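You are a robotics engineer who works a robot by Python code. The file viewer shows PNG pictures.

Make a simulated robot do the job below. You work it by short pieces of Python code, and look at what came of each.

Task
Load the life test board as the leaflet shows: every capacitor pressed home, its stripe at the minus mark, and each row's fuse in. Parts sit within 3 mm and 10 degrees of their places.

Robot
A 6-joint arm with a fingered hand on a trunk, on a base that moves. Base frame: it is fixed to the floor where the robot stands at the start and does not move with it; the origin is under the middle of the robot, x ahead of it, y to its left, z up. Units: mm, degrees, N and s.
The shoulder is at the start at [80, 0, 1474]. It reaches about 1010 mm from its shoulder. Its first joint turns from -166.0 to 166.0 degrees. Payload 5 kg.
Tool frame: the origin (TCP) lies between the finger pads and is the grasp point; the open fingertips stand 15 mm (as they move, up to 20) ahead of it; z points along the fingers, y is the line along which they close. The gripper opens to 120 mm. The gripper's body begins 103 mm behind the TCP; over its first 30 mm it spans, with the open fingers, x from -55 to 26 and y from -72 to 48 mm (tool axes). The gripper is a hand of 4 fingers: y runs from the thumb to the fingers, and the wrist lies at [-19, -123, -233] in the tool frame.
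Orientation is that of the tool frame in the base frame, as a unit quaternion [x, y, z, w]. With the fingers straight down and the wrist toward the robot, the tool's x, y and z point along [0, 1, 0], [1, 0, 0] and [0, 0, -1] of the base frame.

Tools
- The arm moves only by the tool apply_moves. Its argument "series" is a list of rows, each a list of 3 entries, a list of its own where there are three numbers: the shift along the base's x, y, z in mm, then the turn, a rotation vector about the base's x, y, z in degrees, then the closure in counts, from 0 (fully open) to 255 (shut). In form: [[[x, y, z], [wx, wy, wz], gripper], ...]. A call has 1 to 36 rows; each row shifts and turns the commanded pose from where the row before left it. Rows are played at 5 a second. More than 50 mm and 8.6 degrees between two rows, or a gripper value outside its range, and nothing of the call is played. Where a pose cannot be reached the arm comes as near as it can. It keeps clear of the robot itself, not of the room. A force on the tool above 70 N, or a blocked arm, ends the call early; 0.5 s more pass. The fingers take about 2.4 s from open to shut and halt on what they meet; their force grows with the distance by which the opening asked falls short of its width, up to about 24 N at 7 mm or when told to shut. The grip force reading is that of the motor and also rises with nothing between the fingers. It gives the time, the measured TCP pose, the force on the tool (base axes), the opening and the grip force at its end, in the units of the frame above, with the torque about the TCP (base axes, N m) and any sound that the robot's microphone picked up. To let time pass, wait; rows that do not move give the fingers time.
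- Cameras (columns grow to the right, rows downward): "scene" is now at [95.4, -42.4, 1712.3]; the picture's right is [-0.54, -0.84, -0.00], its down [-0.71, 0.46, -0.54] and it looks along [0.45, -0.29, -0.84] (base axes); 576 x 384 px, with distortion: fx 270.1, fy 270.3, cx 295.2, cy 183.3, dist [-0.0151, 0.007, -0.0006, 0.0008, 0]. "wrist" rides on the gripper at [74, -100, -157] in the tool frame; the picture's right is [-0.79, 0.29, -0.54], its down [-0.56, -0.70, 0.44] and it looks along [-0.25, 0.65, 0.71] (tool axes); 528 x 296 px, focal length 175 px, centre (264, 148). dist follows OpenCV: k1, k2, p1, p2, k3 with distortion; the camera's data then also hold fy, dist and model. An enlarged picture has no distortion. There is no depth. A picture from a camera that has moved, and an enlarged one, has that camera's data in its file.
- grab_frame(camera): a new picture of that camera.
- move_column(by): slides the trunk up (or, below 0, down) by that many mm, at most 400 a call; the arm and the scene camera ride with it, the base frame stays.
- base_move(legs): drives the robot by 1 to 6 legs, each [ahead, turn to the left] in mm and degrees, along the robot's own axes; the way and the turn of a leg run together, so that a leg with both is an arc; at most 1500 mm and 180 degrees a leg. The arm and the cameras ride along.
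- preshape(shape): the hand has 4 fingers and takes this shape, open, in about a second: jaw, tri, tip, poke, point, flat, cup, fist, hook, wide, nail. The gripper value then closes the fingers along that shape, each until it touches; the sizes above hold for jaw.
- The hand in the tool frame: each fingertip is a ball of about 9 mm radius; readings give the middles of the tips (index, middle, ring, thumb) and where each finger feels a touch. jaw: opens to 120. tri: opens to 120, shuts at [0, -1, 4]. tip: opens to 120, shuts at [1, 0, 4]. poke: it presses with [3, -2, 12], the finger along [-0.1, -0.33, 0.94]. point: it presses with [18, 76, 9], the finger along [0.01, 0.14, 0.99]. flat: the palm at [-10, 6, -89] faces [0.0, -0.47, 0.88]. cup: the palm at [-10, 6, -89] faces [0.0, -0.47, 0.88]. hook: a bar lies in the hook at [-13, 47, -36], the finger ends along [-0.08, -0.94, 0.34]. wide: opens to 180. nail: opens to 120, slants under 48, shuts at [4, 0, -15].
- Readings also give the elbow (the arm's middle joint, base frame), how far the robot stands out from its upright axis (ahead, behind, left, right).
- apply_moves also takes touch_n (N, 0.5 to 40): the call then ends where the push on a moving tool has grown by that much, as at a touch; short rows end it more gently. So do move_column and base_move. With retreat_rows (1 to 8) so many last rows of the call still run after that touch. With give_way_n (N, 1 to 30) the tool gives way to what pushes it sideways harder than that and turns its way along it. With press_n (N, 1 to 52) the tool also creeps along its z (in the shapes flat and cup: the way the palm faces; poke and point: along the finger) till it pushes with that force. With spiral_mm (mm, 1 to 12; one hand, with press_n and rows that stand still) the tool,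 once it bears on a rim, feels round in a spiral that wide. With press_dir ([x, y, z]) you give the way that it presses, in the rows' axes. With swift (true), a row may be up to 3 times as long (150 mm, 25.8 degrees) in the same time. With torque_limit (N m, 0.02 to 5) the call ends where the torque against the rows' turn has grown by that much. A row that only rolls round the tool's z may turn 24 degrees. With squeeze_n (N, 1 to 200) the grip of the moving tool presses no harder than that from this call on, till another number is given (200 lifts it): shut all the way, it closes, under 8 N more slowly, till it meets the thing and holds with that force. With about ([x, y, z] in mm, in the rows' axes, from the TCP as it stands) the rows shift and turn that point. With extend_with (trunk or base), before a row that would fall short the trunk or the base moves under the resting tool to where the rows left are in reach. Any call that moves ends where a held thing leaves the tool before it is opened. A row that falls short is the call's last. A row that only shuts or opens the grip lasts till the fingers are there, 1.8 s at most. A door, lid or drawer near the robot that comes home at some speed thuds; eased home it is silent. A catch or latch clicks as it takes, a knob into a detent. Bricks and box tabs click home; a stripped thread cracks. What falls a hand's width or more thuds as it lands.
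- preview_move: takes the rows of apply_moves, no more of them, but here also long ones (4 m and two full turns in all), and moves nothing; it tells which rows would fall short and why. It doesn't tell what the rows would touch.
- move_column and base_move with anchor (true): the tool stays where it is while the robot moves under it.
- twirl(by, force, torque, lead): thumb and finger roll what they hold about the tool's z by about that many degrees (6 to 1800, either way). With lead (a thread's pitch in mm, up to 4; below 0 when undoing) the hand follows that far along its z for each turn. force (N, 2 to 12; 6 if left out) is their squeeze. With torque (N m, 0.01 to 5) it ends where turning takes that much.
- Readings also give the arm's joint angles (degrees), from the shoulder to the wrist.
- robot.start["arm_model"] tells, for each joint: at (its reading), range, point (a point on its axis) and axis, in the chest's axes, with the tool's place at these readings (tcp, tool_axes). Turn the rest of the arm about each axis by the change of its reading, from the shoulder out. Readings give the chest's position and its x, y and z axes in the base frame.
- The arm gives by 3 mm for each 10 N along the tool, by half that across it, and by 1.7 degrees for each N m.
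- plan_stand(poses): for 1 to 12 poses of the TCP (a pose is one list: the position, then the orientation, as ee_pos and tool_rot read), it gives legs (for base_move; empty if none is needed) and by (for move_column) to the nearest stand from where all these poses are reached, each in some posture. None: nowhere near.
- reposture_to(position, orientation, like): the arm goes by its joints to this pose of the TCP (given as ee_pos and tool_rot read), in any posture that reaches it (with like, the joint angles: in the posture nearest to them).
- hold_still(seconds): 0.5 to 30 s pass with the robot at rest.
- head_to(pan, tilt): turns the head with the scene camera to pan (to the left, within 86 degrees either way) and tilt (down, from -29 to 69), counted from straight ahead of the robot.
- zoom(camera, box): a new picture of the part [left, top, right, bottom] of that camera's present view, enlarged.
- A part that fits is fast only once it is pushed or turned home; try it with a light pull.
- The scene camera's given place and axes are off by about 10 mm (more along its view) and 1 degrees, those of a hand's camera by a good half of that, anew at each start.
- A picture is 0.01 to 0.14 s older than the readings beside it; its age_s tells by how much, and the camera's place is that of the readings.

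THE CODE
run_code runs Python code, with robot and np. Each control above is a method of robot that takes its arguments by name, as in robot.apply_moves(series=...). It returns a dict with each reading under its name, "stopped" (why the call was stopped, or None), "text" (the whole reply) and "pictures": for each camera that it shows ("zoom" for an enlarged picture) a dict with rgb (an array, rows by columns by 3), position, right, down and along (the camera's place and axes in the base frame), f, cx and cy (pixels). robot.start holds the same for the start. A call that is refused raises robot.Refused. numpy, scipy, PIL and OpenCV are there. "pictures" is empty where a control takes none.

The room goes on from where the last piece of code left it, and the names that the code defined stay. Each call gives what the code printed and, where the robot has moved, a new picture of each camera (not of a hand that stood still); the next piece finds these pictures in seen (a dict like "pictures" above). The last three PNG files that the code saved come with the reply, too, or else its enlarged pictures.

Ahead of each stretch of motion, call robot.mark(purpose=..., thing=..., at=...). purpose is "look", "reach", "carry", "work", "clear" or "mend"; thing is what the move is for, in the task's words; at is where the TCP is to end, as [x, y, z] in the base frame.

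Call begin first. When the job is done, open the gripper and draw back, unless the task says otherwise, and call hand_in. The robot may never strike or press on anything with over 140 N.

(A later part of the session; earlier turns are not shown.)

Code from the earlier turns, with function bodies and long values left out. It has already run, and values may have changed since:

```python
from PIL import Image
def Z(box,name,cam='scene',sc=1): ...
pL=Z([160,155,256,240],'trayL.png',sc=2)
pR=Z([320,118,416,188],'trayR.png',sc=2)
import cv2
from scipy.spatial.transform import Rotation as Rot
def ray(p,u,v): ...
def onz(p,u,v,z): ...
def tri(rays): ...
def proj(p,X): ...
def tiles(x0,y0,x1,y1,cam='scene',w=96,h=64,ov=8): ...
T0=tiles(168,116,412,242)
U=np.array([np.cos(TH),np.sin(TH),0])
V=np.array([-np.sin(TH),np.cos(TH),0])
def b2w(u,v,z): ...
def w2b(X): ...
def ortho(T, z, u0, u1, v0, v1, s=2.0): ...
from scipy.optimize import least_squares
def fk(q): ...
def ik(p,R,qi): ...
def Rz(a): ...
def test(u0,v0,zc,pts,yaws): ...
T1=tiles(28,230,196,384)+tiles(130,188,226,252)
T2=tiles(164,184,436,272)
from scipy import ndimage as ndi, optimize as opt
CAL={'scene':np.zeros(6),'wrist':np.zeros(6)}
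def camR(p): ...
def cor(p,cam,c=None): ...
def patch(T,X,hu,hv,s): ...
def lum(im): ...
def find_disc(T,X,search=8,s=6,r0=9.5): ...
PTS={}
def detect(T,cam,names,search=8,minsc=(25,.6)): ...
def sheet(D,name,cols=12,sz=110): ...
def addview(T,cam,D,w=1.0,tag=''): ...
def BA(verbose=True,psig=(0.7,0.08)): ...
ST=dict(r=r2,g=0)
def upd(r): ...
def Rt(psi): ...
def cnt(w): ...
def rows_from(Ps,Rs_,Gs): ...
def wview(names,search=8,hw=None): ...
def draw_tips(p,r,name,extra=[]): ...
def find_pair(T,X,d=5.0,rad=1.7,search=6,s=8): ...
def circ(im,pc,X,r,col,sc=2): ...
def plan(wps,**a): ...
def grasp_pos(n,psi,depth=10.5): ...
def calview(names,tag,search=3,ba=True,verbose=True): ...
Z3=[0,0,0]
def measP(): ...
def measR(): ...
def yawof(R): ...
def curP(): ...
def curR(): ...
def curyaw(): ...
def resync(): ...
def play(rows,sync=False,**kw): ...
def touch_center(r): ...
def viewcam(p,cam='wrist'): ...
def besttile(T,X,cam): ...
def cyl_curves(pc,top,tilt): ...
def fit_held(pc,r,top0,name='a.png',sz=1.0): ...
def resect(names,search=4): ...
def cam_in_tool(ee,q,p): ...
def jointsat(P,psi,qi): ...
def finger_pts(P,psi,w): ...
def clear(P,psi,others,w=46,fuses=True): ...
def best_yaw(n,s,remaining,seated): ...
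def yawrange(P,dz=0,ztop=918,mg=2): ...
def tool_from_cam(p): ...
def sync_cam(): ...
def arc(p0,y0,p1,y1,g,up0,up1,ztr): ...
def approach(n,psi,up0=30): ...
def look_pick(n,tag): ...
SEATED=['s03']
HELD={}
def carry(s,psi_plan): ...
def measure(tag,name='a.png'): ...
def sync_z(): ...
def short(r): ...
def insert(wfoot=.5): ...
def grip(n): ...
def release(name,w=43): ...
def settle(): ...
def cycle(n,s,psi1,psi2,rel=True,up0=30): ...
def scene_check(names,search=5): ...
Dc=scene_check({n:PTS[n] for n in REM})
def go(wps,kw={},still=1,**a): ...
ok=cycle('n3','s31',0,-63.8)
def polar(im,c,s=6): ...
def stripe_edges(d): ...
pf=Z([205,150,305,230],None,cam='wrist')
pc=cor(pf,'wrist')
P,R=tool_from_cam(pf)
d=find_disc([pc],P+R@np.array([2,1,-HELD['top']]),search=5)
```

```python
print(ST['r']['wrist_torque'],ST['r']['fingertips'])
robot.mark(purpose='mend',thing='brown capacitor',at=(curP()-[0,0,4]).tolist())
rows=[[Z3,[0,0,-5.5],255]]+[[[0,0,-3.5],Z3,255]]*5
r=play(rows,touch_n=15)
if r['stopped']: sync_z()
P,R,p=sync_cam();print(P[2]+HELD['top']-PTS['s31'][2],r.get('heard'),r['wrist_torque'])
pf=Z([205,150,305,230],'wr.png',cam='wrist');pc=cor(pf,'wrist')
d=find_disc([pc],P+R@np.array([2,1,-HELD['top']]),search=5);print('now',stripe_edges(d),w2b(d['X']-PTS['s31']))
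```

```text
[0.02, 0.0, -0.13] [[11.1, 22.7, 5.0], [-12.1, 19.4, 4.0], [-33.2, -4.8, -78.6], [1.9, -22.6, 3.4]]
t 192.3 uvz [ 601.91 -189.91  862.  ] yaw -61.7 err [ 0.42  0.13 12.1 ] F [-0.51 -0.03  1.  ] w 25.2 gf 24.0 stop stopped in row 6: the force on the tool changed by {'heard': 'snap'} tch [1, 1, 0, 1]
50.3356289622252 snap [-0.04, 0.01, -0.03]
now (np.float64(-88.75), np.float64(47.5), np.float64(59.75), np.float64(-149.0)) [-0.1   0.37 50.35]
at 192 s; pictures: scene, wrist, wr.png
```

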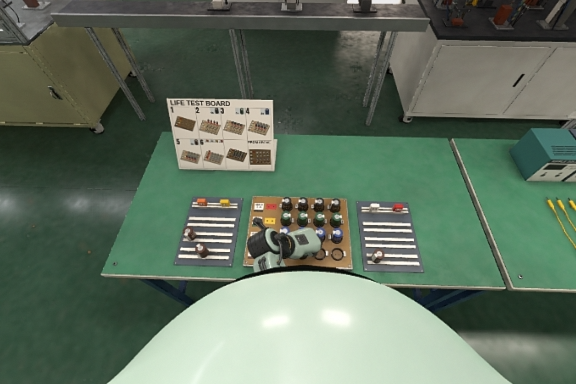

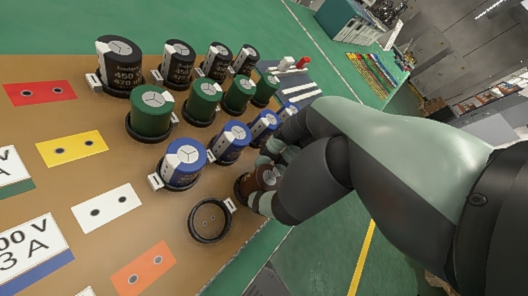

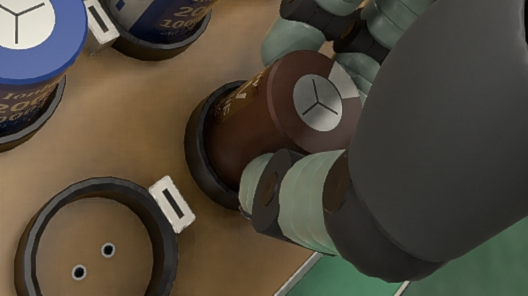

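```python
SEATED.append('s31')
_find_disc=find_disc
def find_disc(T,X,**k):
    d=_find_disc(T,X,**k)
    if d is None: return d
    try:
        mid,w,dy,y=stripe_edges(d)
        d['ang0']=d['ang'];a=d['ang']+((y+60-d['ang']+60)%120-60);d['ang']=(a+180)%360-180;d['edges']=(mid,w)
    except Exception as e: print(e)
    return d
ok=cycle('n1','s30',-40,59.2);print(ok,HELD['d']['edges'])
if ok: print(cycle('n2','s33',45,-88),HELD['d']['edges'])
```

```text
t 194.1 uvz [ 602.17 -191.7   862.  ] yaw -61.6 err [ 0.68 -1.67  0.  ] F [-0.29 -0.08 -0.5 ] w 43.8 gf 0.1 stop  {} tch []
t 197.3 uvz [656.31 221.28 888.5 ] yaw -39.7 err [ 0.57  1.6  -0.68] F [-0.84 -1.15  0.1 ] w 45.4 gf 0.1 stop  {} tch []
settle 0
[('n1', [-0.8, 0.1], 172), ('f3', [-1.1, -0.3])]
descent [  0.    -1.27 -37.22]
t 199.8 uvz [656.63 218.47 851.5 ] yaw -39.7 err [ 0.88  0.06 -0.46] F [-0.46 -0.22  0.5 ] w 28.4 gf 24.3 stop  {} tch [1, 1, 0, 1]
cap was at [  0.43  -0.49 -10.44]
t 203.9 uvz [ 603.69 -129.3   879.4 ] yaw 60.0 err [ 0.02 -0.56 -0.78] F [-0.03  0.1  -0.3 ] w 26.4 gf 23.8 stop  {} tch [1, 1, 0, 1]
settle 0
[('f3', [-0.1, 0.4])]
disc r 8.78 ang -87.5 top in tool [  1.92   1.24 -12.09] top-slot [-0.48  1.49 67.85] fit foot-slot [-0.58  0.67 18.99] tilt [-0.96  0.4 ] [63, 29, 30, 0] touch [1.79 1.77]
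t 205.8 uvz [ 604.06 -129.93  861.4 ] yaw 57.8 err [-0.14 -0.11 17.06] F [-0.34  0.12  2.2 ] w 27.0 gf 23.8 stop stopped in row 7: the force on the tool changed by {'heard': 'snap'} tch [1, 1, 0, 1]
top above board 50.3 heard snap
True (np.float64(-85.75), np.float64(49.5))
t 207.2 uvz [ 605.14 -129.34  860.7 ] yaw 57.7 err [ 0.95  0.49 -0.7 ] F [ 0.08 -0.29 -0.2 ] w 44.4 gf 0.0 stop  {} tch []
t 209.9 uvz [593.35 159.1  888.4 ] yaw 45.3 err [-1.13  0.13 -0.52] F [0.65 0.27 0.  ] w 46.2 gf 0.1 stop  {} tch []
settle 0
[('n2', [-0.4, 1.0], 44)]
descent [ -0.17   0.47 -35.97]
t 212.5 uvz [594.97 159.63 852.6 ] yaw 45.3 err [ 0.66  0.19 -0.35] F [ 0.08 -1.11  1.1 ] w 29.7 gf 11.3 stop  {} tch [1, 1, 0, 1]
cap was at [ -1.95   0.42 -10.93]
t 217.4 uvz [ 603.49 -311.44  880.1 ] yaw -87.1 err [-0.83  1.19 -0.01] F [ 0.81 -0.72 -0.5 ] w 25.6 gf 23.4 stop  {} tch [1, 1, 0, 1]
settle 0
[('s32', [0.9, 0.4])]
disc r 8.74 ang -86.5 top in tool [ -0.96   0.45 -12.1 ] top-slot [-1.91  2.15 68.56] fit foot-slot [-1.8   1.76 18.65] tilt [ 0.73 -0.86] [72, 36, 29, 0] touch [-3.13  1.33]
t 219.3 uvz [ 607.72 -312.61  861.6 ] yaw -90.3 err [ 1.55  1.97 18.04] F [1.57 2.68 1.5 ] w 26.1 gf 23.9 stop stopped in row 7: the force on the tool changed by {'heard': 'snap'} tch [1, 1, 0, 1]
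top above board 50.0 heard snap
True (np.float64(-87.0), np.float64(48.0))
at 219 s; pictures: scene, wrist, a.png, wr.png
```

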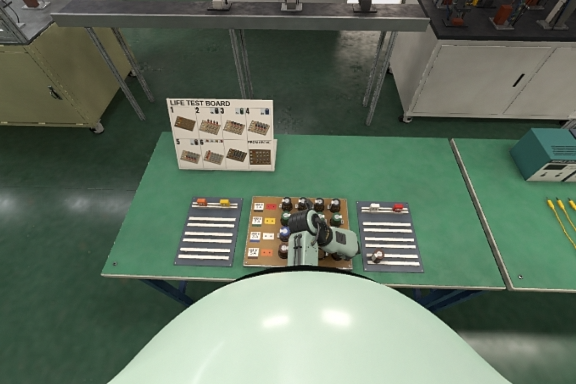

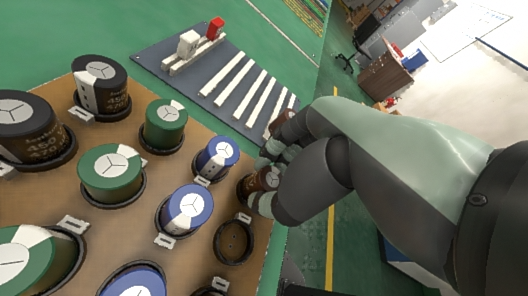

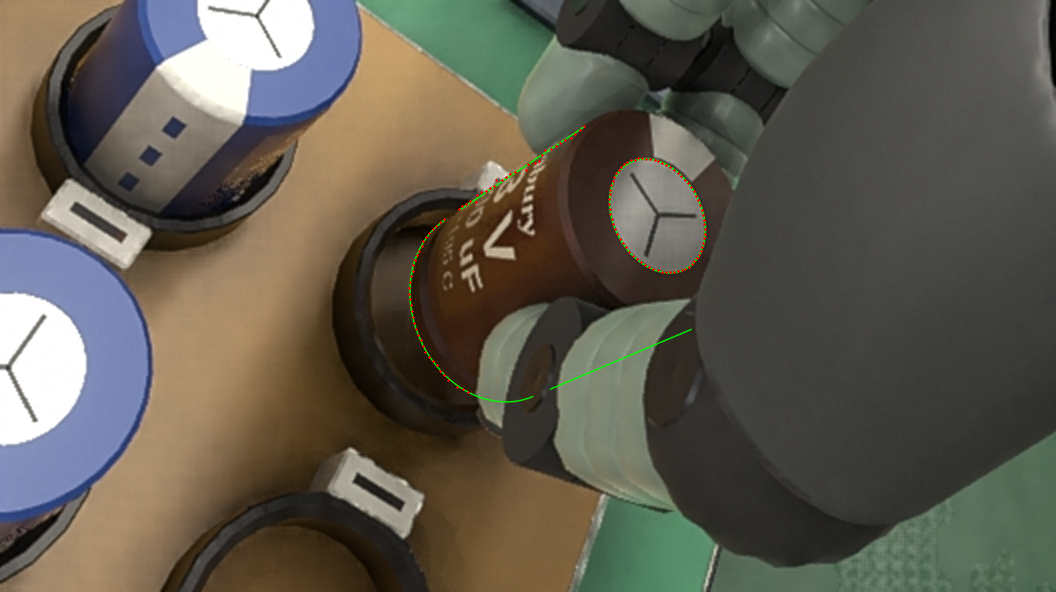

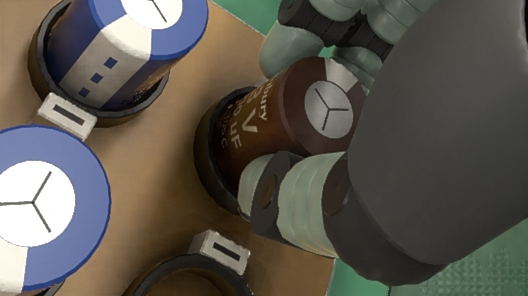

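```python
FW1=Z([160,10,248,66],'f1.png',cam='wrist',sc=2)
ok=cycle('n4','s32',-114,43.5);print(ok,HELD['d']['edges'])
```

```text
t 220.8 uvz [ 605.17 -314.72  860.6 ] yaw -90.3 err [-1.   -0.14 -1.  ] F [-0.66  0.14 -1.4 ] w 45.3 gf 0.1 stop  {} tch []
t 222.9 uvz [ 600.12 -450.06  889.1 ] yaw -113.6 err [1.32 0.39 0.16] F [-0.7  -0.08  0.  ] w 46.3 gf 0.1 stop  {} tch []
settle 0
[('n4', [0.6, 0.2], 114)]
descent [ -1.13  -0.65 -36.81]
t 225.8 uvz [ 599.56 -449.48  853.1 ] yaw -113.6 err [1.88 1.61 0.97] F [ 0.13 -0.48  0.  ] w 27.1 gf 24.2 stop  {} tch [1, 1, 0, 1]
cap was at [ 0.82 -0.11 -8.63]
t 231.3 uvz [ 604.96 -251.63  881.9 ] yaw 44.2 err [0.72 1.07 0.03] F [ 0.69 -0.65 -0.5 ] w 26.1 gf 23.8 stop  {} tch [1, 1, 0, 1]
settle 0
[('f2', [-0.9, -1.1]), ('f3', [-0.4, -1.1])]
disc r 8.82 ang -87.5 top in tool [  1.1    1.32 -10.34] top-slot [ 1.38  1.6  68.61] fit foot-slot [ 0.59  0.83 20.  ] tilt [-0.81  0.95] [68, 33, 30, 0] touch [1.6  1.32]
t 233.3 uvz [ 604.61 -252.24  863.3 ] yaw 42.2 err [ 1.35  1.67 18.04] F [1.11 0.08 2.9 ] w 26.6 gf 24.0 stop stopped in row 7: the force on the tool changed by {'heard': 'snap'} tch [1, 1, 0, 1]
top above board 49.4 heard snap
True (np.float64(-85.5), np.float64(49.0))
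at 233 s; pictures: scene, wrist, f1.png, a.png, wr.png
```

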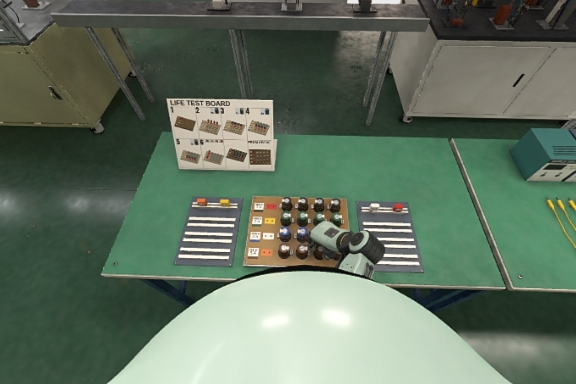

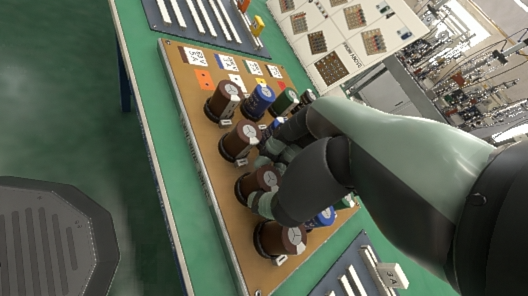

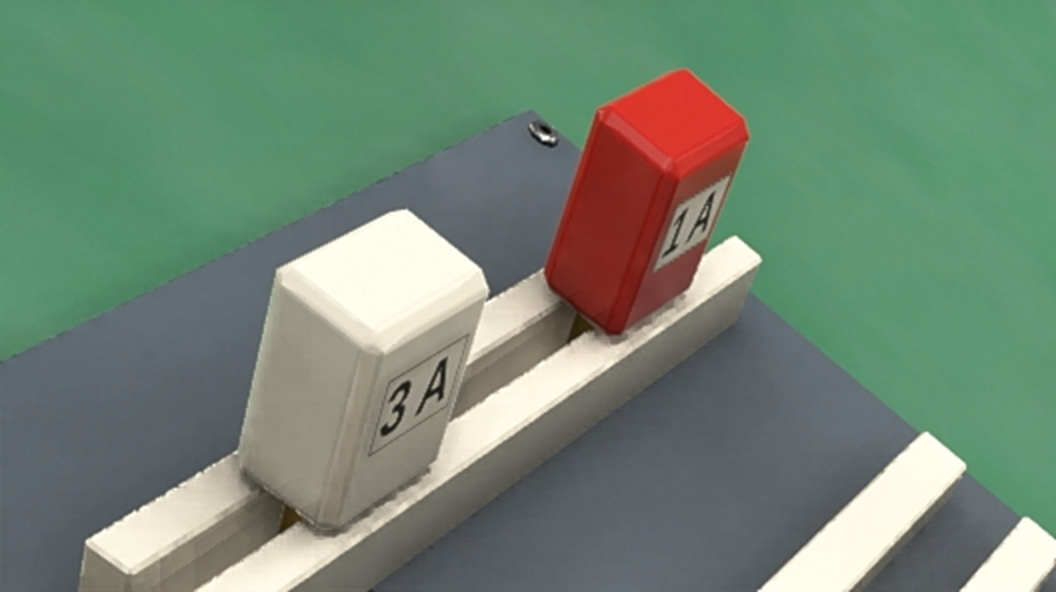

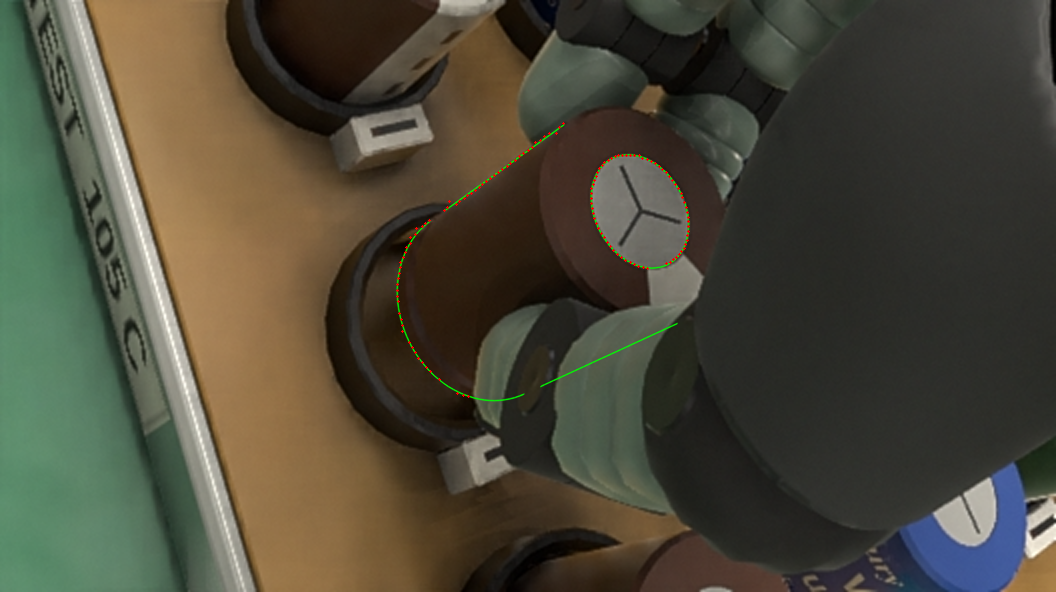

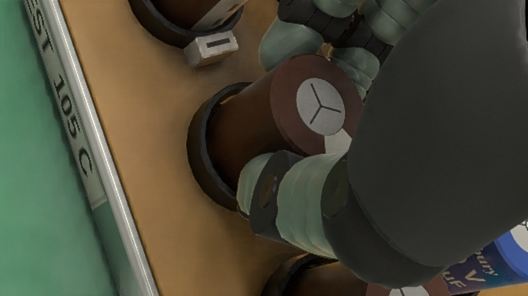

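```python
def box_verts(top,R,dims):
    L,W,H,c=dims;vs=[]
    for sx in(-1,1):
        for sy in(-1,1):
            for sz in(-1,1):
                b=np.array([sx*W/2,sy*L/2,sz*H/2])
                for k in range(3):
                    v=b-np.array([sx,sy,sz])*c;v[k]=b[k];vs.append(v-[0,0,H/2])
    return top+np.array(vs)@R.T
RB=np.stack([U,V,[0,0,1]],1)
def Rf(yaw=0,tu=0,tv=0): return RB@Rot.from_rotvec(np.radians([tu,tv,yaw])).as_matrix()
def hull(pc,Vs):
    q=proj(pc,Vs);idx=cv2.convexHull(q.astype(np.float32),returnPoints=False)[:,0];return q,idx
def draw_box(pc,Vs,sc=3,half=70,im=None):
    q,idx=hull(pc,Vs)
    im=cv2.resize(pc['rgb'],None,fx=sc,fy=sc,interpolation=cv2.INTER_CUBIC)
    cv2.polylines(im,[np.round(((q[idx]+.5)*sc-.5)*8).astype(np.int32)],True,(0,0,255),1,cv2.LINE_AA,3)
    c=((q.min(0)+q.max(0))/2*sc).astype(int);h=int(max(np.ptp(q,axis=0))*sc*.7)
    im=np.pad(im,((h,h),(h,h),(0,0)));return cv2.resize(im[c[1]:c[1]+2*h,c[0]:c[0]+2*h],(300,300),interpolation=cv2.INTER_AREA)
pcF=cor(FW1,'wrist')
Tc=[viewcam(p,'scene') for p in T2]
# seed from the top faces
def topc(pc,pts): return ray(pc,*np.mean(pts,0))
print('w',w2b(tri([topc(pcF,np.array([(285,272),(400,212),(480,272),(378,335)])/2),ray(viewcam(dict(pR),'scene'),344/2,127/2)])[0]))
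print('r',w2b(tri([topc(pcF,np.array([(607,108),(683,70),(742,118),(672,160)])/2),ray(viewcam(dict(pR),'scene'),560/2,75/2)])[0]))
FZ=852
for n,a in dict(o=(372,143),y=(587,88)).items(): print(n,w2b(onz(viewcam(dict(pL),'scene'),a[0]/2,a[1]/2,FZ)))
FW2=Z([215,0,303,49],'f2.png',cam='wrist',sc=2)
FW3=Z([350,247,438,296],'f3.png',cam='wrist',sc=2)
```

```text
w [ 793.56 -462.35  854.81]
r [ 794.56 -554.03  853.75]
o [790.42 205.89 852.  ]
y [791.34 115.46 852.  ]
at 233 s; pictures: f2.png, f3.png
```

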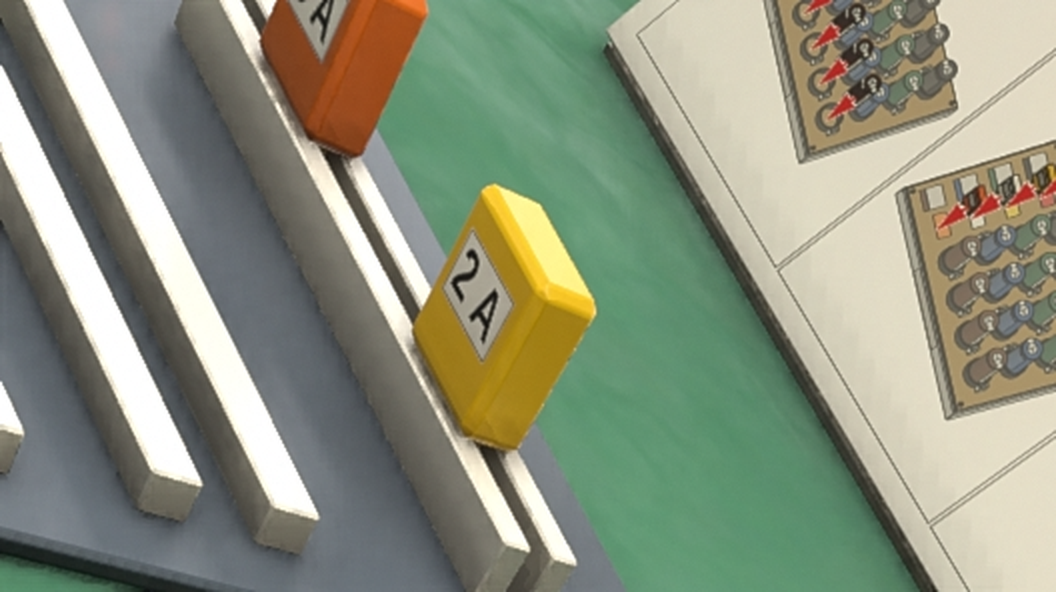

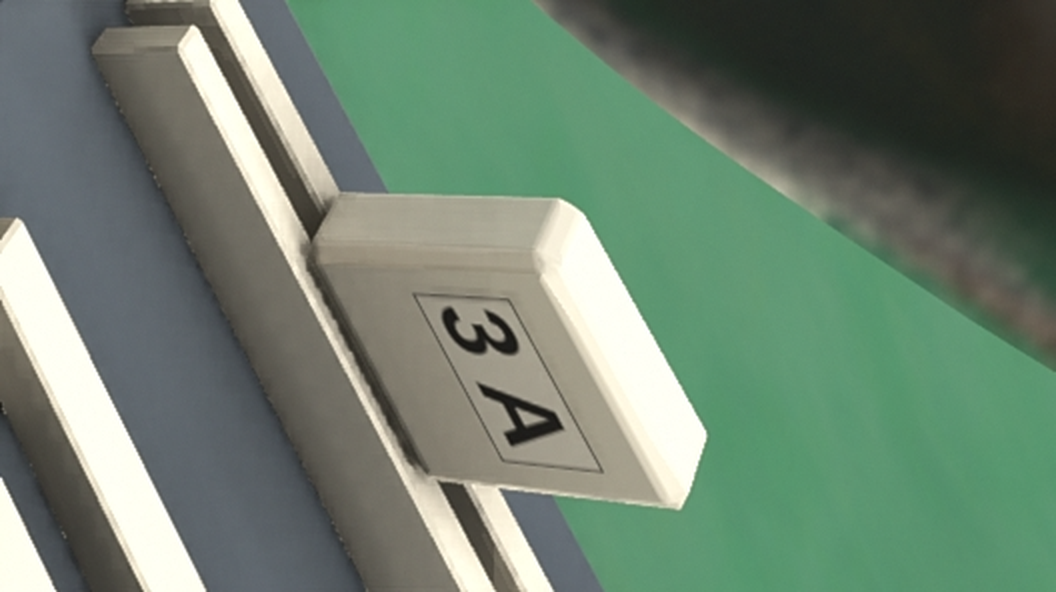

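```python
def edge_obs(pc,Vs,rng,vis=None,step=4):
    if 'F' not in pc: pc['F']=ndi.gaussian_filter(np.sqrt(pc['rgb'].astype(np.float32)),(.7,.7,0))
    q,idx=hull(pc,Vs);cen=q[idx].mean(0);out=[];H,W=pc['rgb'].shape[:2]
    for a,b in zip(idx,np.roll(idx,-1)):
        L=np.linalg.norm(q[b]-q[a]);n=int(L/step)
        if n<2: continue
        t=(np.arange(n)+.5)/n;tg=(q[b]-q[a])/L;nn=np.array([tg[1],-tg[0]]);nn*=np.sign(nn@(q[a]-cen))
        A=q[a]+t[:,None]*(q[b]-q[a]);ss=np.arange(-rng,rng+.1,.25);Q=A[:,None]+ss[None,:,None]*nn
        I=np.stack([ndi.map_coordinates(pc['F'][...,c],[Q[...,1],Q[...,0]],order=1,mode='nearest') for c in range(3)],-1)
        dI=np.gradient(I,axis=1)*4;G=np.linalg.norm(dI-.6*dI.mean(-1,keepdims=True),axis=-1)*np.exp(-(ss/(1.5*rng))**2)
        j=G.argmax(1);ok=(G.max(1)>.25)&(j>0)&(j<len(ss)-1)&(A[:,0]>2)&(A[:,0]<W-3)&(A[:,1]>2)&(A[:,1]<H-3)
        if vis is not None: ok&=vis(Vs[a]+t[:,None]*(Vs[b]-Vs[a]))
        for i in np.where(ok)[0]: out.append((a,b,*Q[i,j[i]]))
    return np.array(out).reshape(-1,4)
def edge_res(pc,Vs,ob):
    q=proj(pc,Vs);a=q[ob[:,0].astype(int)];b=q[ob[:,1].astype(int)];t=b-a;t/=np.linalg.norm(t,axis=1)[:,None];d=ob[:,2:]-a
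    return d[:,0]*t[:,1]-d[:,1]*t[:,0]
FP={'w':b2w(793.6,-462.4,854),'r':b2w(794.6,-554,854),'o':b2w(789.5,205,854),'y':b2w(790,115,854)}
FV=[]
for n in FP:
    for T in(T0,T2)+((T1,) if n in 'wr' else ()): FV.append((n,besttile(T,FP[n]-[0,0,17],'scene'),.2))
FV+=[('w',pcF,1.2),('r',pcF,1.2),('y',cor(FW2,'wrist'),1.2),('w',cor(FW3,'wrist'),1.2)]
fn=list(FP);x=np.r_[32,16,36,2,854,np.concatenate([np.r_[w2b(FP[n])[:2],.4] for n in fn]),np.zeros(3*len(FV))]
def vs_of(x,k):
    n=FV[k][0];i=fn.index(n);u,v,yw=x[5+3*i:8+3*i]
    return box_verts(b2w(u,v,x[4])+x[17+3*k:20+3*k],Rf(yw),x[:4])
for rng in(8,6,4,2.5,2):
    obs=[edge_obs(FV[k][1],vs_of(x,k),rng*(1.6 if FV[k][2]>1 else 1)) for k in range(len(FV))]
    def res(y): return np.concatenate([edge_res(FV[k][1],vs_of(y,k),obs[k])/(1 if FV[k][2]<1 else 1.5) for k in range(len(FV))]+[y[17+3*k:20+3*k]/FV[k][2] for k in range(len(FV))])
    x=least_squares(res,x,loss='cauchy',f_scale=.7).x
print(x[:5],dict(zip(fn,x[5:17].reshape(-1,3))),x[17:].reshape(-1,3)[-4:])
FD=x[:4].copy();FY={}
for i,n in enumerate(fn): FP[n]=b2w(*x[5+3*i:7+3*i],x[4]);FY[n]=x[7+3*i]
ims=[draw_box(FV[k][1],vs_of(x,k)) for k in range(len(FV))];ims+=[ims[0]*0]*(15-len(ims))
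Image.fromarray(np.vstack([np.hstack(ims[i:i+5]) for i in(0,5,10)])).save('a.png')
for i in range(4): print(w2b(PTS[f'f{i}']))
```

```text
[ 31.5   15.88  34.4    1.96 853.55] {'w': array([ 794.22, -464.29,    0.73]), 'r': array([ 795.21, -554.46,   -0.03]), 'o': array([789.55, 206.05,   0.2 ]), 'y': array([790.21, 115.93,   0.67])} [[-1.51  5.48  3.79]
 [-0.61 -4.83 -1.73]
 [ 1.37  2.46 -0.47]
 [-4.08  4.77  2.75]]
[789.14 -64.16 824.21]
[727.14 -64.65 824.22]
[665.17 -65.1  824.21]
[603.15 -65.6  824.15]
at 233 s; pictures: a.png
```

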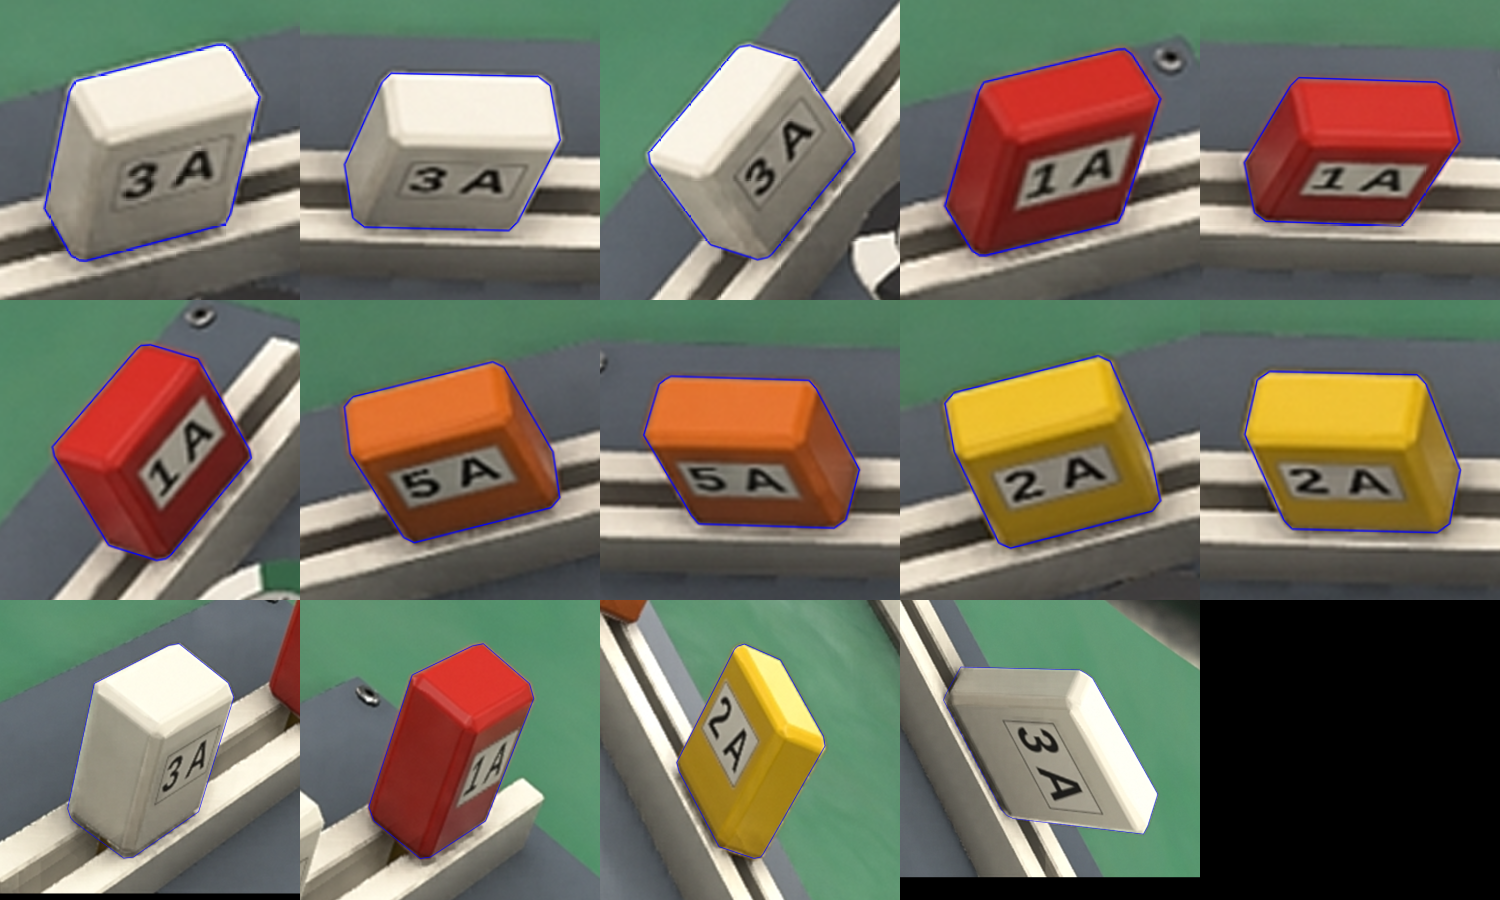

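```python
FN={'o':'orange 5 A fuse','w':'white 3 A fuse','y':'yellow 2 A fuse','r':'red 1 A fuse'};FS={'o':'f3','w':'f2','y':'f1','r':'f0'}
FDEP=8.5;FW=31
def approach_f(n,up0=30,g0=None):
    tg=FP[n]-[0,0,FDEP];robot.mark(purpose='reach',thing=FN[n],at=tg.tolist())
    rows=plan(arc(curP(),curyaw(),tg+[0,0,34],.4,cnt(FW),up0,0,912),vmax=45,wmax=8)
    for w in rows[:5]: w[2]=ST['g']
    rows+=[[Z3,Z3,cnt(FW)]]
    t=robot.preview_move(series=rows)['text']
    if not t.startswith('every row'): raise RuntimeError(t)
    return play(rows)
def finger_vis(pc,P,Rm,tips):
    tp=[P+Rm@np.array(t) for t in tips]
    def vis(Q):
        d=Q-pc['position'];d/=np.linalg.norm(d,axis=1)[:,None];ok=np.ones(len(Q),bool)
        for k,rad in((0,12),(1,13.5),(2,14),(3,16),(4,18),(5,20),(6,22)):
            c=tp[3]+Rm@np.array([0,-4*k,-9*k])-pc['position'];ok&=np.linalg.norm(np.cross(d,c),axis=1)>rad
        return ok
    return vis
def fit_fuse(pc,top0,yaw0,vis,sig,rngs=(14,9,5,3,2.5),name='a.png',extra=None):
    x=np.r_[top0,yaw0,0,0];x0=x.copy()
    vs=lambda y:box_verts(y[:3],Rf(*y[3:]),FD)
    for rng in rngs:
        ob=edge_obs(pc,vs(x),rng,vis,step=3)
        f=lambda y:np.r_[edge_res(pc,vs(y),ob)/1.5,(y-x0)/sig]
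        x=least_squares(f,x,loss='cauchy',f_scale=.7).x
    q,idx=hull(pc,vs(x));im=cv2.resize(pc['rgb'],None,fx=2,fy=2,interpolation=cv2.INTER_CUBIC)
    cv2.polylines(im,[np.round(((q[idx]+.5)*2-.5)*8).astype(np.int32)],True,(0,0,255),1,cv2.LINE_AA,3)
    for a in ob[:,2:]: cv2.circle(im,tuple(int(v) for v in (a+.5)*2),1,(255,0,255),-1)
    if extra: extra(im,x)
    if name: Image.fromarray(im).save(name)
    e=edge_res(pc,vs(x),ob)
    return x,len(ob),float(np.mean(np.abs(e)<1))
def look_fuse(n):
    pf=Z([210,160,298,226],None,cam='wrist');pc=cor(pf,'wrist');P,R=tool_from_cam(pf)
    x,no,inl=fit_fuse(pc,FP[n],FY[n],finger_vis(pc,P,R,ST['r']['fingertips']),np.array([3,3,.4,1,.3,.3]))
    print('fuse-map',w2b(x[:3]-FP[n]),x[3:],no,inl,'in tool',R.T@(x[:3]-P),'tips',ST['r']['fingertips'])
    return x,P,R
release('brown capacitor')
r=approach_f('o')
xf,P,R=look_fuse('o')
```

```text
t 234.8 uvz [ 602.56 -253.5   862.2 ] yaw 42.2 err [-0.7   0.42 -1.1 ] F [ 0.66 -0.14  0.3 ] w 44.5 gf 0.1 stop  {} tch []
t 238.7 uvz [789.32 206.95 878.9 ] yaw 1.1 err [-0.23  0.9  -0.15] F [-0.16 -0.56  0.4 ] w 30.4 gf 0.0 stop  {} tch []
fuse-map [-2.12  0.14 -0.04] [-0.11 -0.91 -1.94] 85 1.0 in tool [-0.68 -0.45 25.43] tips [[10.8, 23.8, 4.3], [-11.1, 25.2, 4.3], [-33.0, -7.8, -64.9], [0.7, -25.3, 3.2]]
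at 239 s; pictures: scene, wrist, a.png
```

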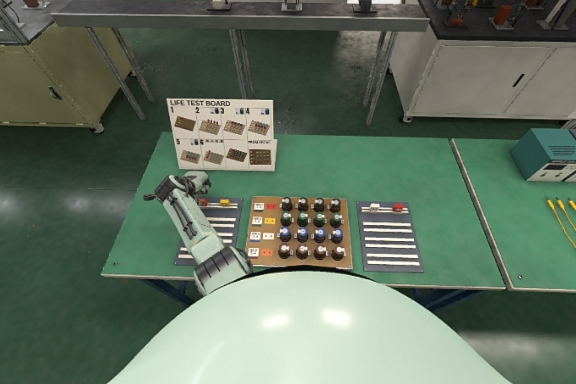

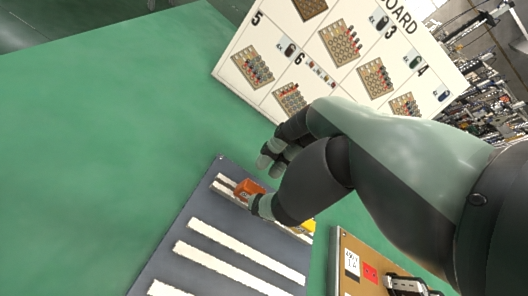

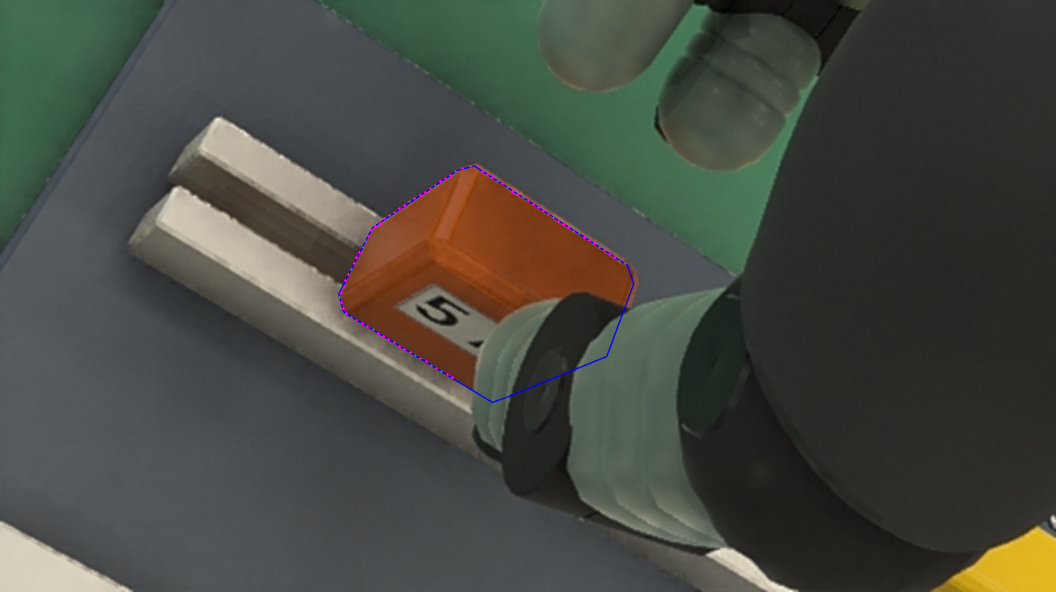

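```python
from scipy.signal import find_peaks
def edge_obs(pc,Vs,rng,vis=None,step=4):
    if 'F' not in pc: pc['F']=ndi.gaussian_filter(np.sqrt(pc['rgb'].astype(np.float32)),(.6,.6,0))
    q,idx=hull(pc,Vs);cen=q[idx].mean(0);out=[];H,W=pc['rgb'].shape[:2]
    for a,b in zip(idx,np.roll(idx,-1)):
        L=np.linalg.norm(q[b]-q[a]);n=int(L/step)
        if n<2: continue
        t=(np.arange(n)+.5)/n;tg=(q[b]-q[a])/L;nn=np.array([tg[1],-tg[0]]);nn*=np.sign(nn@(q[a]-cen))
        A=q[a]+t[:,None]*(q[b]-q[a]);ss=np.arange(-rng-1,rng+1.1,.25);Q=A[:,None]+ss[None,:,None]*nn
        I=np.stack([ndi.map_coordinates(pc['F'][...,c],[Q[...,1],Q[...,0]],order=1,mode='nearest') for c in range(3)],-1)
        dI=np.gradient(I,axis=1)*4;G=np.linalg.norm(dI-.6*dI.mean(-1,keepdims=True),axis=-1);G=ndi.gaussian_filter1d(G,1.5,axis=1)
        ok=(A[:,0]>2)&(A[:,0]<W-3)&(A[:,1]>2)&(A[:,1]<H-3)
        if vis is not None: ok&=vis(Vs[a]+t[:,None]*(Vs[b]-Vs[a]))
        for i in np.where(ok)[0]:
            pk,_=find_peaks(G[i],height=max(.2,.45*G[i].max()))
            if len(pk): out.append((a,b,*Q[i,pk[-1] if rng<=5 else pk[G[i][pk].argmax()]]))
    return np.array(out).reshape(-1,4)
xf,P,R=look_fuse('o')
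def grip_f(n,xf):
    P,R,p=sync_cam();X=.6*xf[:3]+.4*FP[n];X[2]=FP[n][2]
    Pe=.5*P+.2*measP()+.3*curP()
    d=X-R@np.array([0,-.3,0])-[0,0,FDEP]-Pe;print('descent',w2b(d));assert np.linalg.norm(d[:2])<5
    lat=np.r_[d[:2],0];g=cnt(FW);dy=float(np.clip(.4-yawof(R),-2,2))
    rows=[[(lat+[0,0,d[2]*.18]).tolist(),[0,0,dy],g]]+[[[0,0,d[2]*f],Z3,g] for f in(.3,.28,.17,.07)]+[[Z3,Z3,g],[Z3,Z3,255]]
    r=play(rows)
    P,R,p=sync_cam();HELD.clear();HELD.update(n=n,top=X[2]-(.7*P[2]+.3*measP()[2])+.7)
    print('fuse was at',R.T@(X-P),r['fingertips'],r.get('touch'))
    assert sum(t is not None for t in r.get('touch',[]))==3 and 8<r['gripper_width']<18
    return r
def held_fuse(name='a.png',prior=None,extra=None,dv=np.zeros(6),rngs=(10,7,5,4,3)):
    pf=Z([215,160,303,226],None,cam='wrist');pc=cor(pf,'wrist',CAL['wrist']+dv);P,R=tool_from_cam(pf)
    tips=np.array(ST['r']['fingertips']);ym=((tips[0,1]+tips[1,1])/2+tips[3,1])/2
    t0=np.array([0,ym,-HELD['top']]) if prior is None else prior[0]
    R0=Rf(yawof(R)) if prior is None else R@prior[1]
    a0=np.degrees(Rot.from_matrix(RB.T@R0).as_rotvec())
    x,no,inl=fit_fuse(pc,P+R@t0,a0[2],finger_vis(pc,P,R,tips),np.array([2,2,.4,1.5,1.5,2.5]),rngs=rngs,name=name,extra=extra)
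    Rx=Rf(*x[3:]);foot=x[:3]-Rx[:,2]*FD[2]
    print('top in tool',R.T@(x[:3]-P),'foot in tool',R.T@(foot-P),'yaw,tilts',x[3:],no,round(inl,2),'ym %.1f'%ym)
    return x,(R.T@(x[:3]-P),R.T@Rx),pc
r=grip_f('o',xf)
x,HELD['pose'],pc=held_fuse('b.png')
```

```text
fuse-map [-1.92 -0.   -0.05] [-0.24 -0.56 -1.54] 85 0.9176470588235294 in tool [-0.83 -0.25 25.44] tips [[10.8, 23.8, 4.3], [-11.1, 25.2, 4.3], [-33.0, -7.8, -64.9], [0.7, -25.3, 3.2]]
descent [  0.01  -0.61 -33.91]
t 241.3 uvz [790.31 207.93 842.4 ] yaw 0.1 err [ 0.74  2.48 -2.74] F [-0.04 -0.63 -0.2 ] w 13.4 gf 24.1 stop  {} tch [1, 1, 0, 1]
fuse was at [ 0.52 -0.24 -9.29] [[11.4, 16.0, 4.4], [-11.3, 15.0, 4.3], [-32.8, -7.6, -67.0], [-0.2, -14.8, 3.4]] [[11.0, 9.6, 3.4], [-11.0, 7.2, 3.7], None, [0.0, -7.3, 2.9]]
top in tool [  0.95  -1.47 -10.49] foot in tool [ 0.29 -0.24 23.89] yaw,tilts [-1.2  -1.17 -1.86] 75 0.96 ym 0.3
at 241 s; pictures: scene, wrist, a.png, b.png
```

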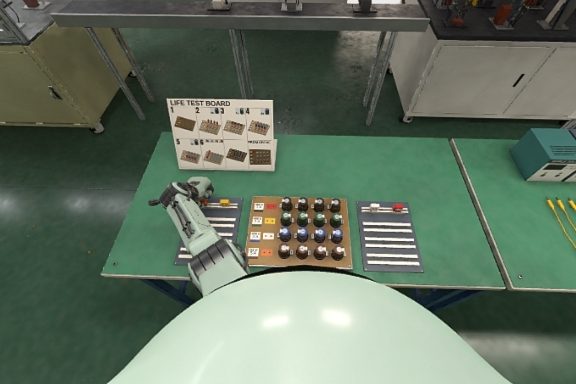

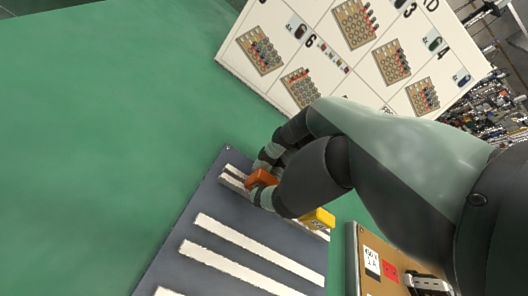

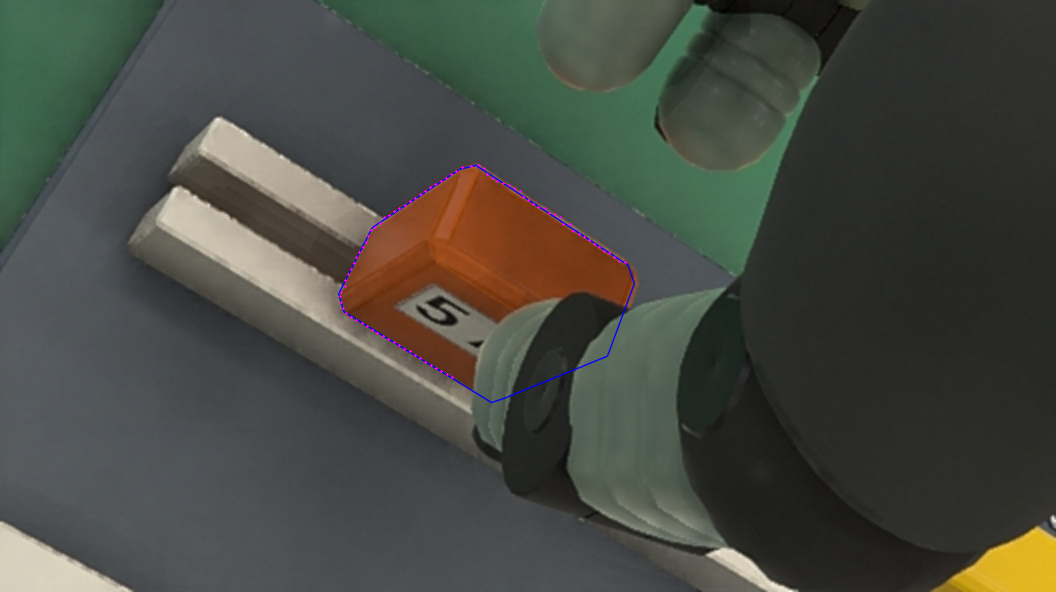

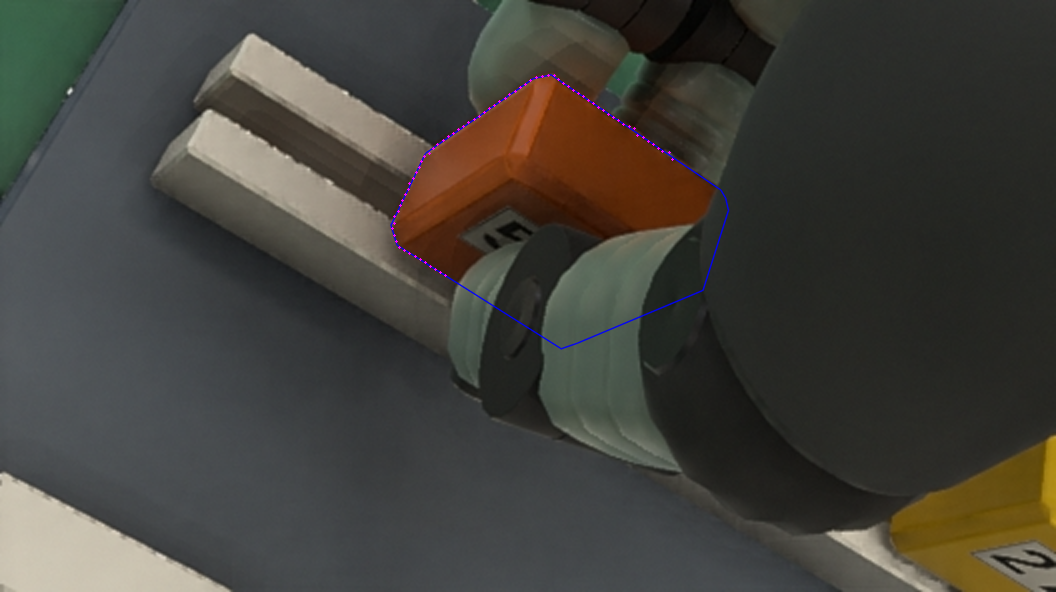

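```python
pY=cor(Z([275,195,363,244],None,cam='wrist'),'wrist');P,R=tool_from_cam(pY)
pO=cor(Z([215,160,303,226],None,cam='wrist'),'wrist')
visO=finger_vis(pO,P,R,ST['r']['fingertips'])
def visY(Q): q=proj(pY,Q);return q[:,1]>118-(q[:,0]-150)*.33
FV2=[('r',pcF,None),('y',cor(FW2,'wrist'),None),('w',cor(FW3,'wrist'),None),('y',pY,visY),('o',pO,visO)]
x=np.r_[31.5,15.8,34,2,np.zeros(3*len(FV2))]
def vs2(x,k): n=FV2[k][0];return box_verts(FP[n]+x[4+3*k:7+3*k],Rf(.4),x[:4])
for rng in(14,10,7,5,4,3):
    obs=[edge_obs(FV2[k][1],vs2(x,k),rng,FV2[k][2],3) for k in range(len(FV2))]
    def res(y): return np.concatenate([edge_res(FV2[k][1],vs2(y,k),obs[k])/1.5 for k in range(len(FV2))]+[y[4:]/.7])
    x=least_squares(res,x,loss='cauchy',f_scale=1).x
print(x[:4],[w2b(a) for a in x[4:].reshape(-1,3)],[round(float(np.median(np.abs(edge_res(FV2[k][1],vs2(x,k),obs[k])))),2) for k in range(5)])
def draw_box(pc,Vs,sc=3,sz=450):
    q,idx=hull(pc,Vs)
    im=cv2.resize(pc['rgb'],None,fx=sc,fy=sc,interpolation=cv2.INTER_CUBIC)
    cv2.polylines(im,[np.round(((q[idx]+.5)*sc-.5)*8).astype(np.int32)],True,(0,0,255),1,cv2.LINE_AA,3)
    c=((q.min(0)+q.max(0))/2*sc).astype(int);h=int(max(np.ptp(q,axis=0))*sc*.6)
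    im=np.pad(im,((h,h),(h,h),(0,0)));return cv2.resize(im[c[1]:c[1]+2*h,c[0]:c[0]+2*h],(sz,sz),interpolation=cv2.INTER_AREA)
ims=[draw_box(FV2[k][1],vs2(x,k)) for k in range(5)];ims.append(ims[0]*0)
Image.fromarray(np.vstack([np.hstack(ims[:3]),np.hstack(ims[3:])])).save('a.png')
```

```text
[32.13 15.82 35.48  2.03] [array([-0.9 , -0.32,  0.29]), array([-0.56,  1.19, -0.05]), array([ 0.34,  0.22, -0.06]), array([-2.35,  1.18,  1.83]), array([ 2.24, -2.36, -4.6 ])] [0.31, 0.46, 0.27, 0.32, 0.48]
at 241 s; pictures: a.png
```

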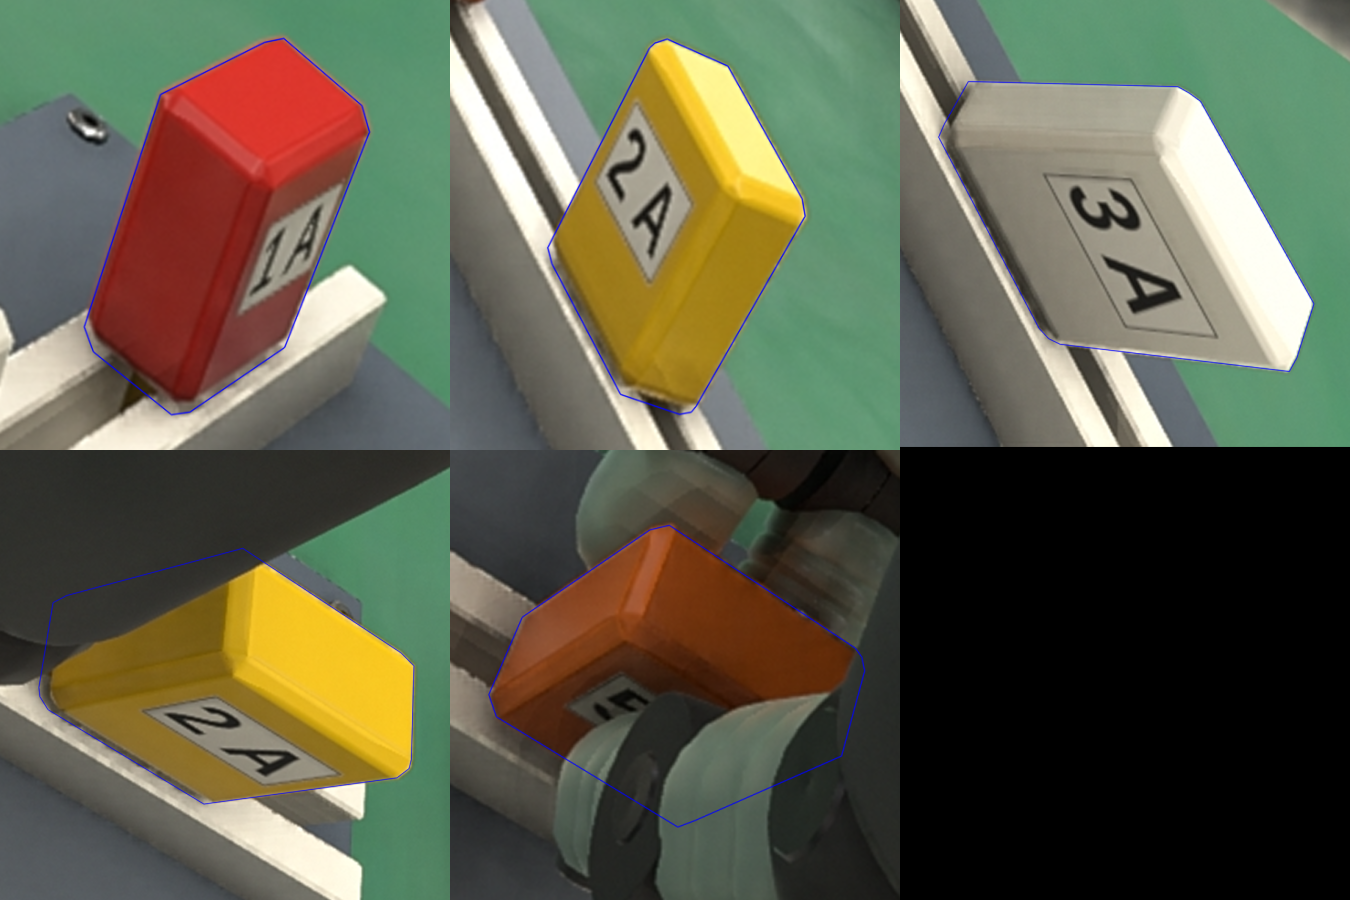

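```python
def edge_obs(pc,Vs,rng,vis=None,step=4):
    if 'C' not in pc:
        I=ndi.gaussian_filter(pc['rgb'].astype(np.float32),(.6,.6,0));S=I.sum(-1,keepdims=True)+25
        pc['C']=np.concatenate([I/S*10,np.log(S)*pc.get('wl',.5)],-1)
    q,idx=hull(pc,Vs);cen=q[idx].mean(0);out=[];H,W=pc['rgb'].shape[:2]
    for a,b in zip(idx,np.roll(idx,-1)):
        L=np.linalg.norm(q[b]-q[a]);n=int(L/step)
        if n<2: continue
        t=(np.arange(n)+.5)/n;tg=(q[b]-q[a])/L;nn=np.array([tg[1],-tg[0]]);nn*=np.sign(nn@(q[a]-cen))
        A=q[a]+t[:,None]*(q[b]-q[a]);ss=np.arange(-rng-1,rng+1.1,.25);Q=A[:,None]+ss[None,:,None]*nn
        I=np.stack([ndi.map_coordinates(pc['C'][...,c],[Q[...,1],Q[...,0]],order=1,mode='nearest') for c in range(4)],-1)
        G=np.linalg.norm(np.gradient(I,axis=1)*4,axis=-1);G=ndi.gaussian_filter1d(G,1.5,axis=1)
        ok=(A[:,0]>2)&(A[:,0]<W-3)&(A[:,1]>2)&(A[:,1]<H-3)
        if vis is not None: ok&=vis(Vs[a]+t[:,None]*(Vs[b]-Vs[a]))
        for i in np.where(ok)[0]:
            pk,_=find_peaks(G[i],height=max(.06,.7*G[i].max()))
            if len(pk): out.append((a,b,*Q[i,pk[-1]]))
    return np.array(out).reshape(-1,4)
FV2=[('r',pcF,None),('y',cor(FW2,'wrist'),None),('y',pY,visY),('o',pO,visO)]
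x=np.r_[31.5,15.8,33,2,0,np.zeros(3*len(FV2))]
def vs2(x,k): n=FV2[k][0];return box_verts(FP[n]+[0,0,x[4]]+x[5+3*k:8+3*k],Rf(.4),x[:4])
for rng in(14,10,7,5,4,3):
    obs=[edge_obs(FV2[k][1],vs2(x,k),rng,FV2[k][2],3) for k in range(len(FV2))]
    def res(y): return np.concatenate([edge_res(FV2[k][1],vs2(y,k),obs[k])/2.5 for k in range(len(FV2))]+[y[5:]/.6])
    x=least_squares(res,x,loss='huber',f_scale=1.5).x
print(x[:5],[w2b(a) for a in x[5:].reshape(-1,3)],[round(float(np.median(np.abs(edge_res(FV2[k][1],vs2(x,k),obs[k])))),2) for k in range(4)])
ims=[draw_box(FV2[k][1],vs2(x,k)) for k in range(4)]
Image.fromarray(np.vstack([np.hstack(ims[:2]),np.hstack(ims[2:])])).save('a.png');xdim=x.copy()
```

```text
[31.66 15.64 33.8   1.85  0.24] [array([-0.75, -0.63,  0.03]), array([-0.89,  0.65,  0.13]), array([-1.47, -0.41,  0.51]), array([-0.79, -0.39, -0.67])] [0.49, 0.27, 0.25, 0.5]
at 241 s; pictures: a.png
```

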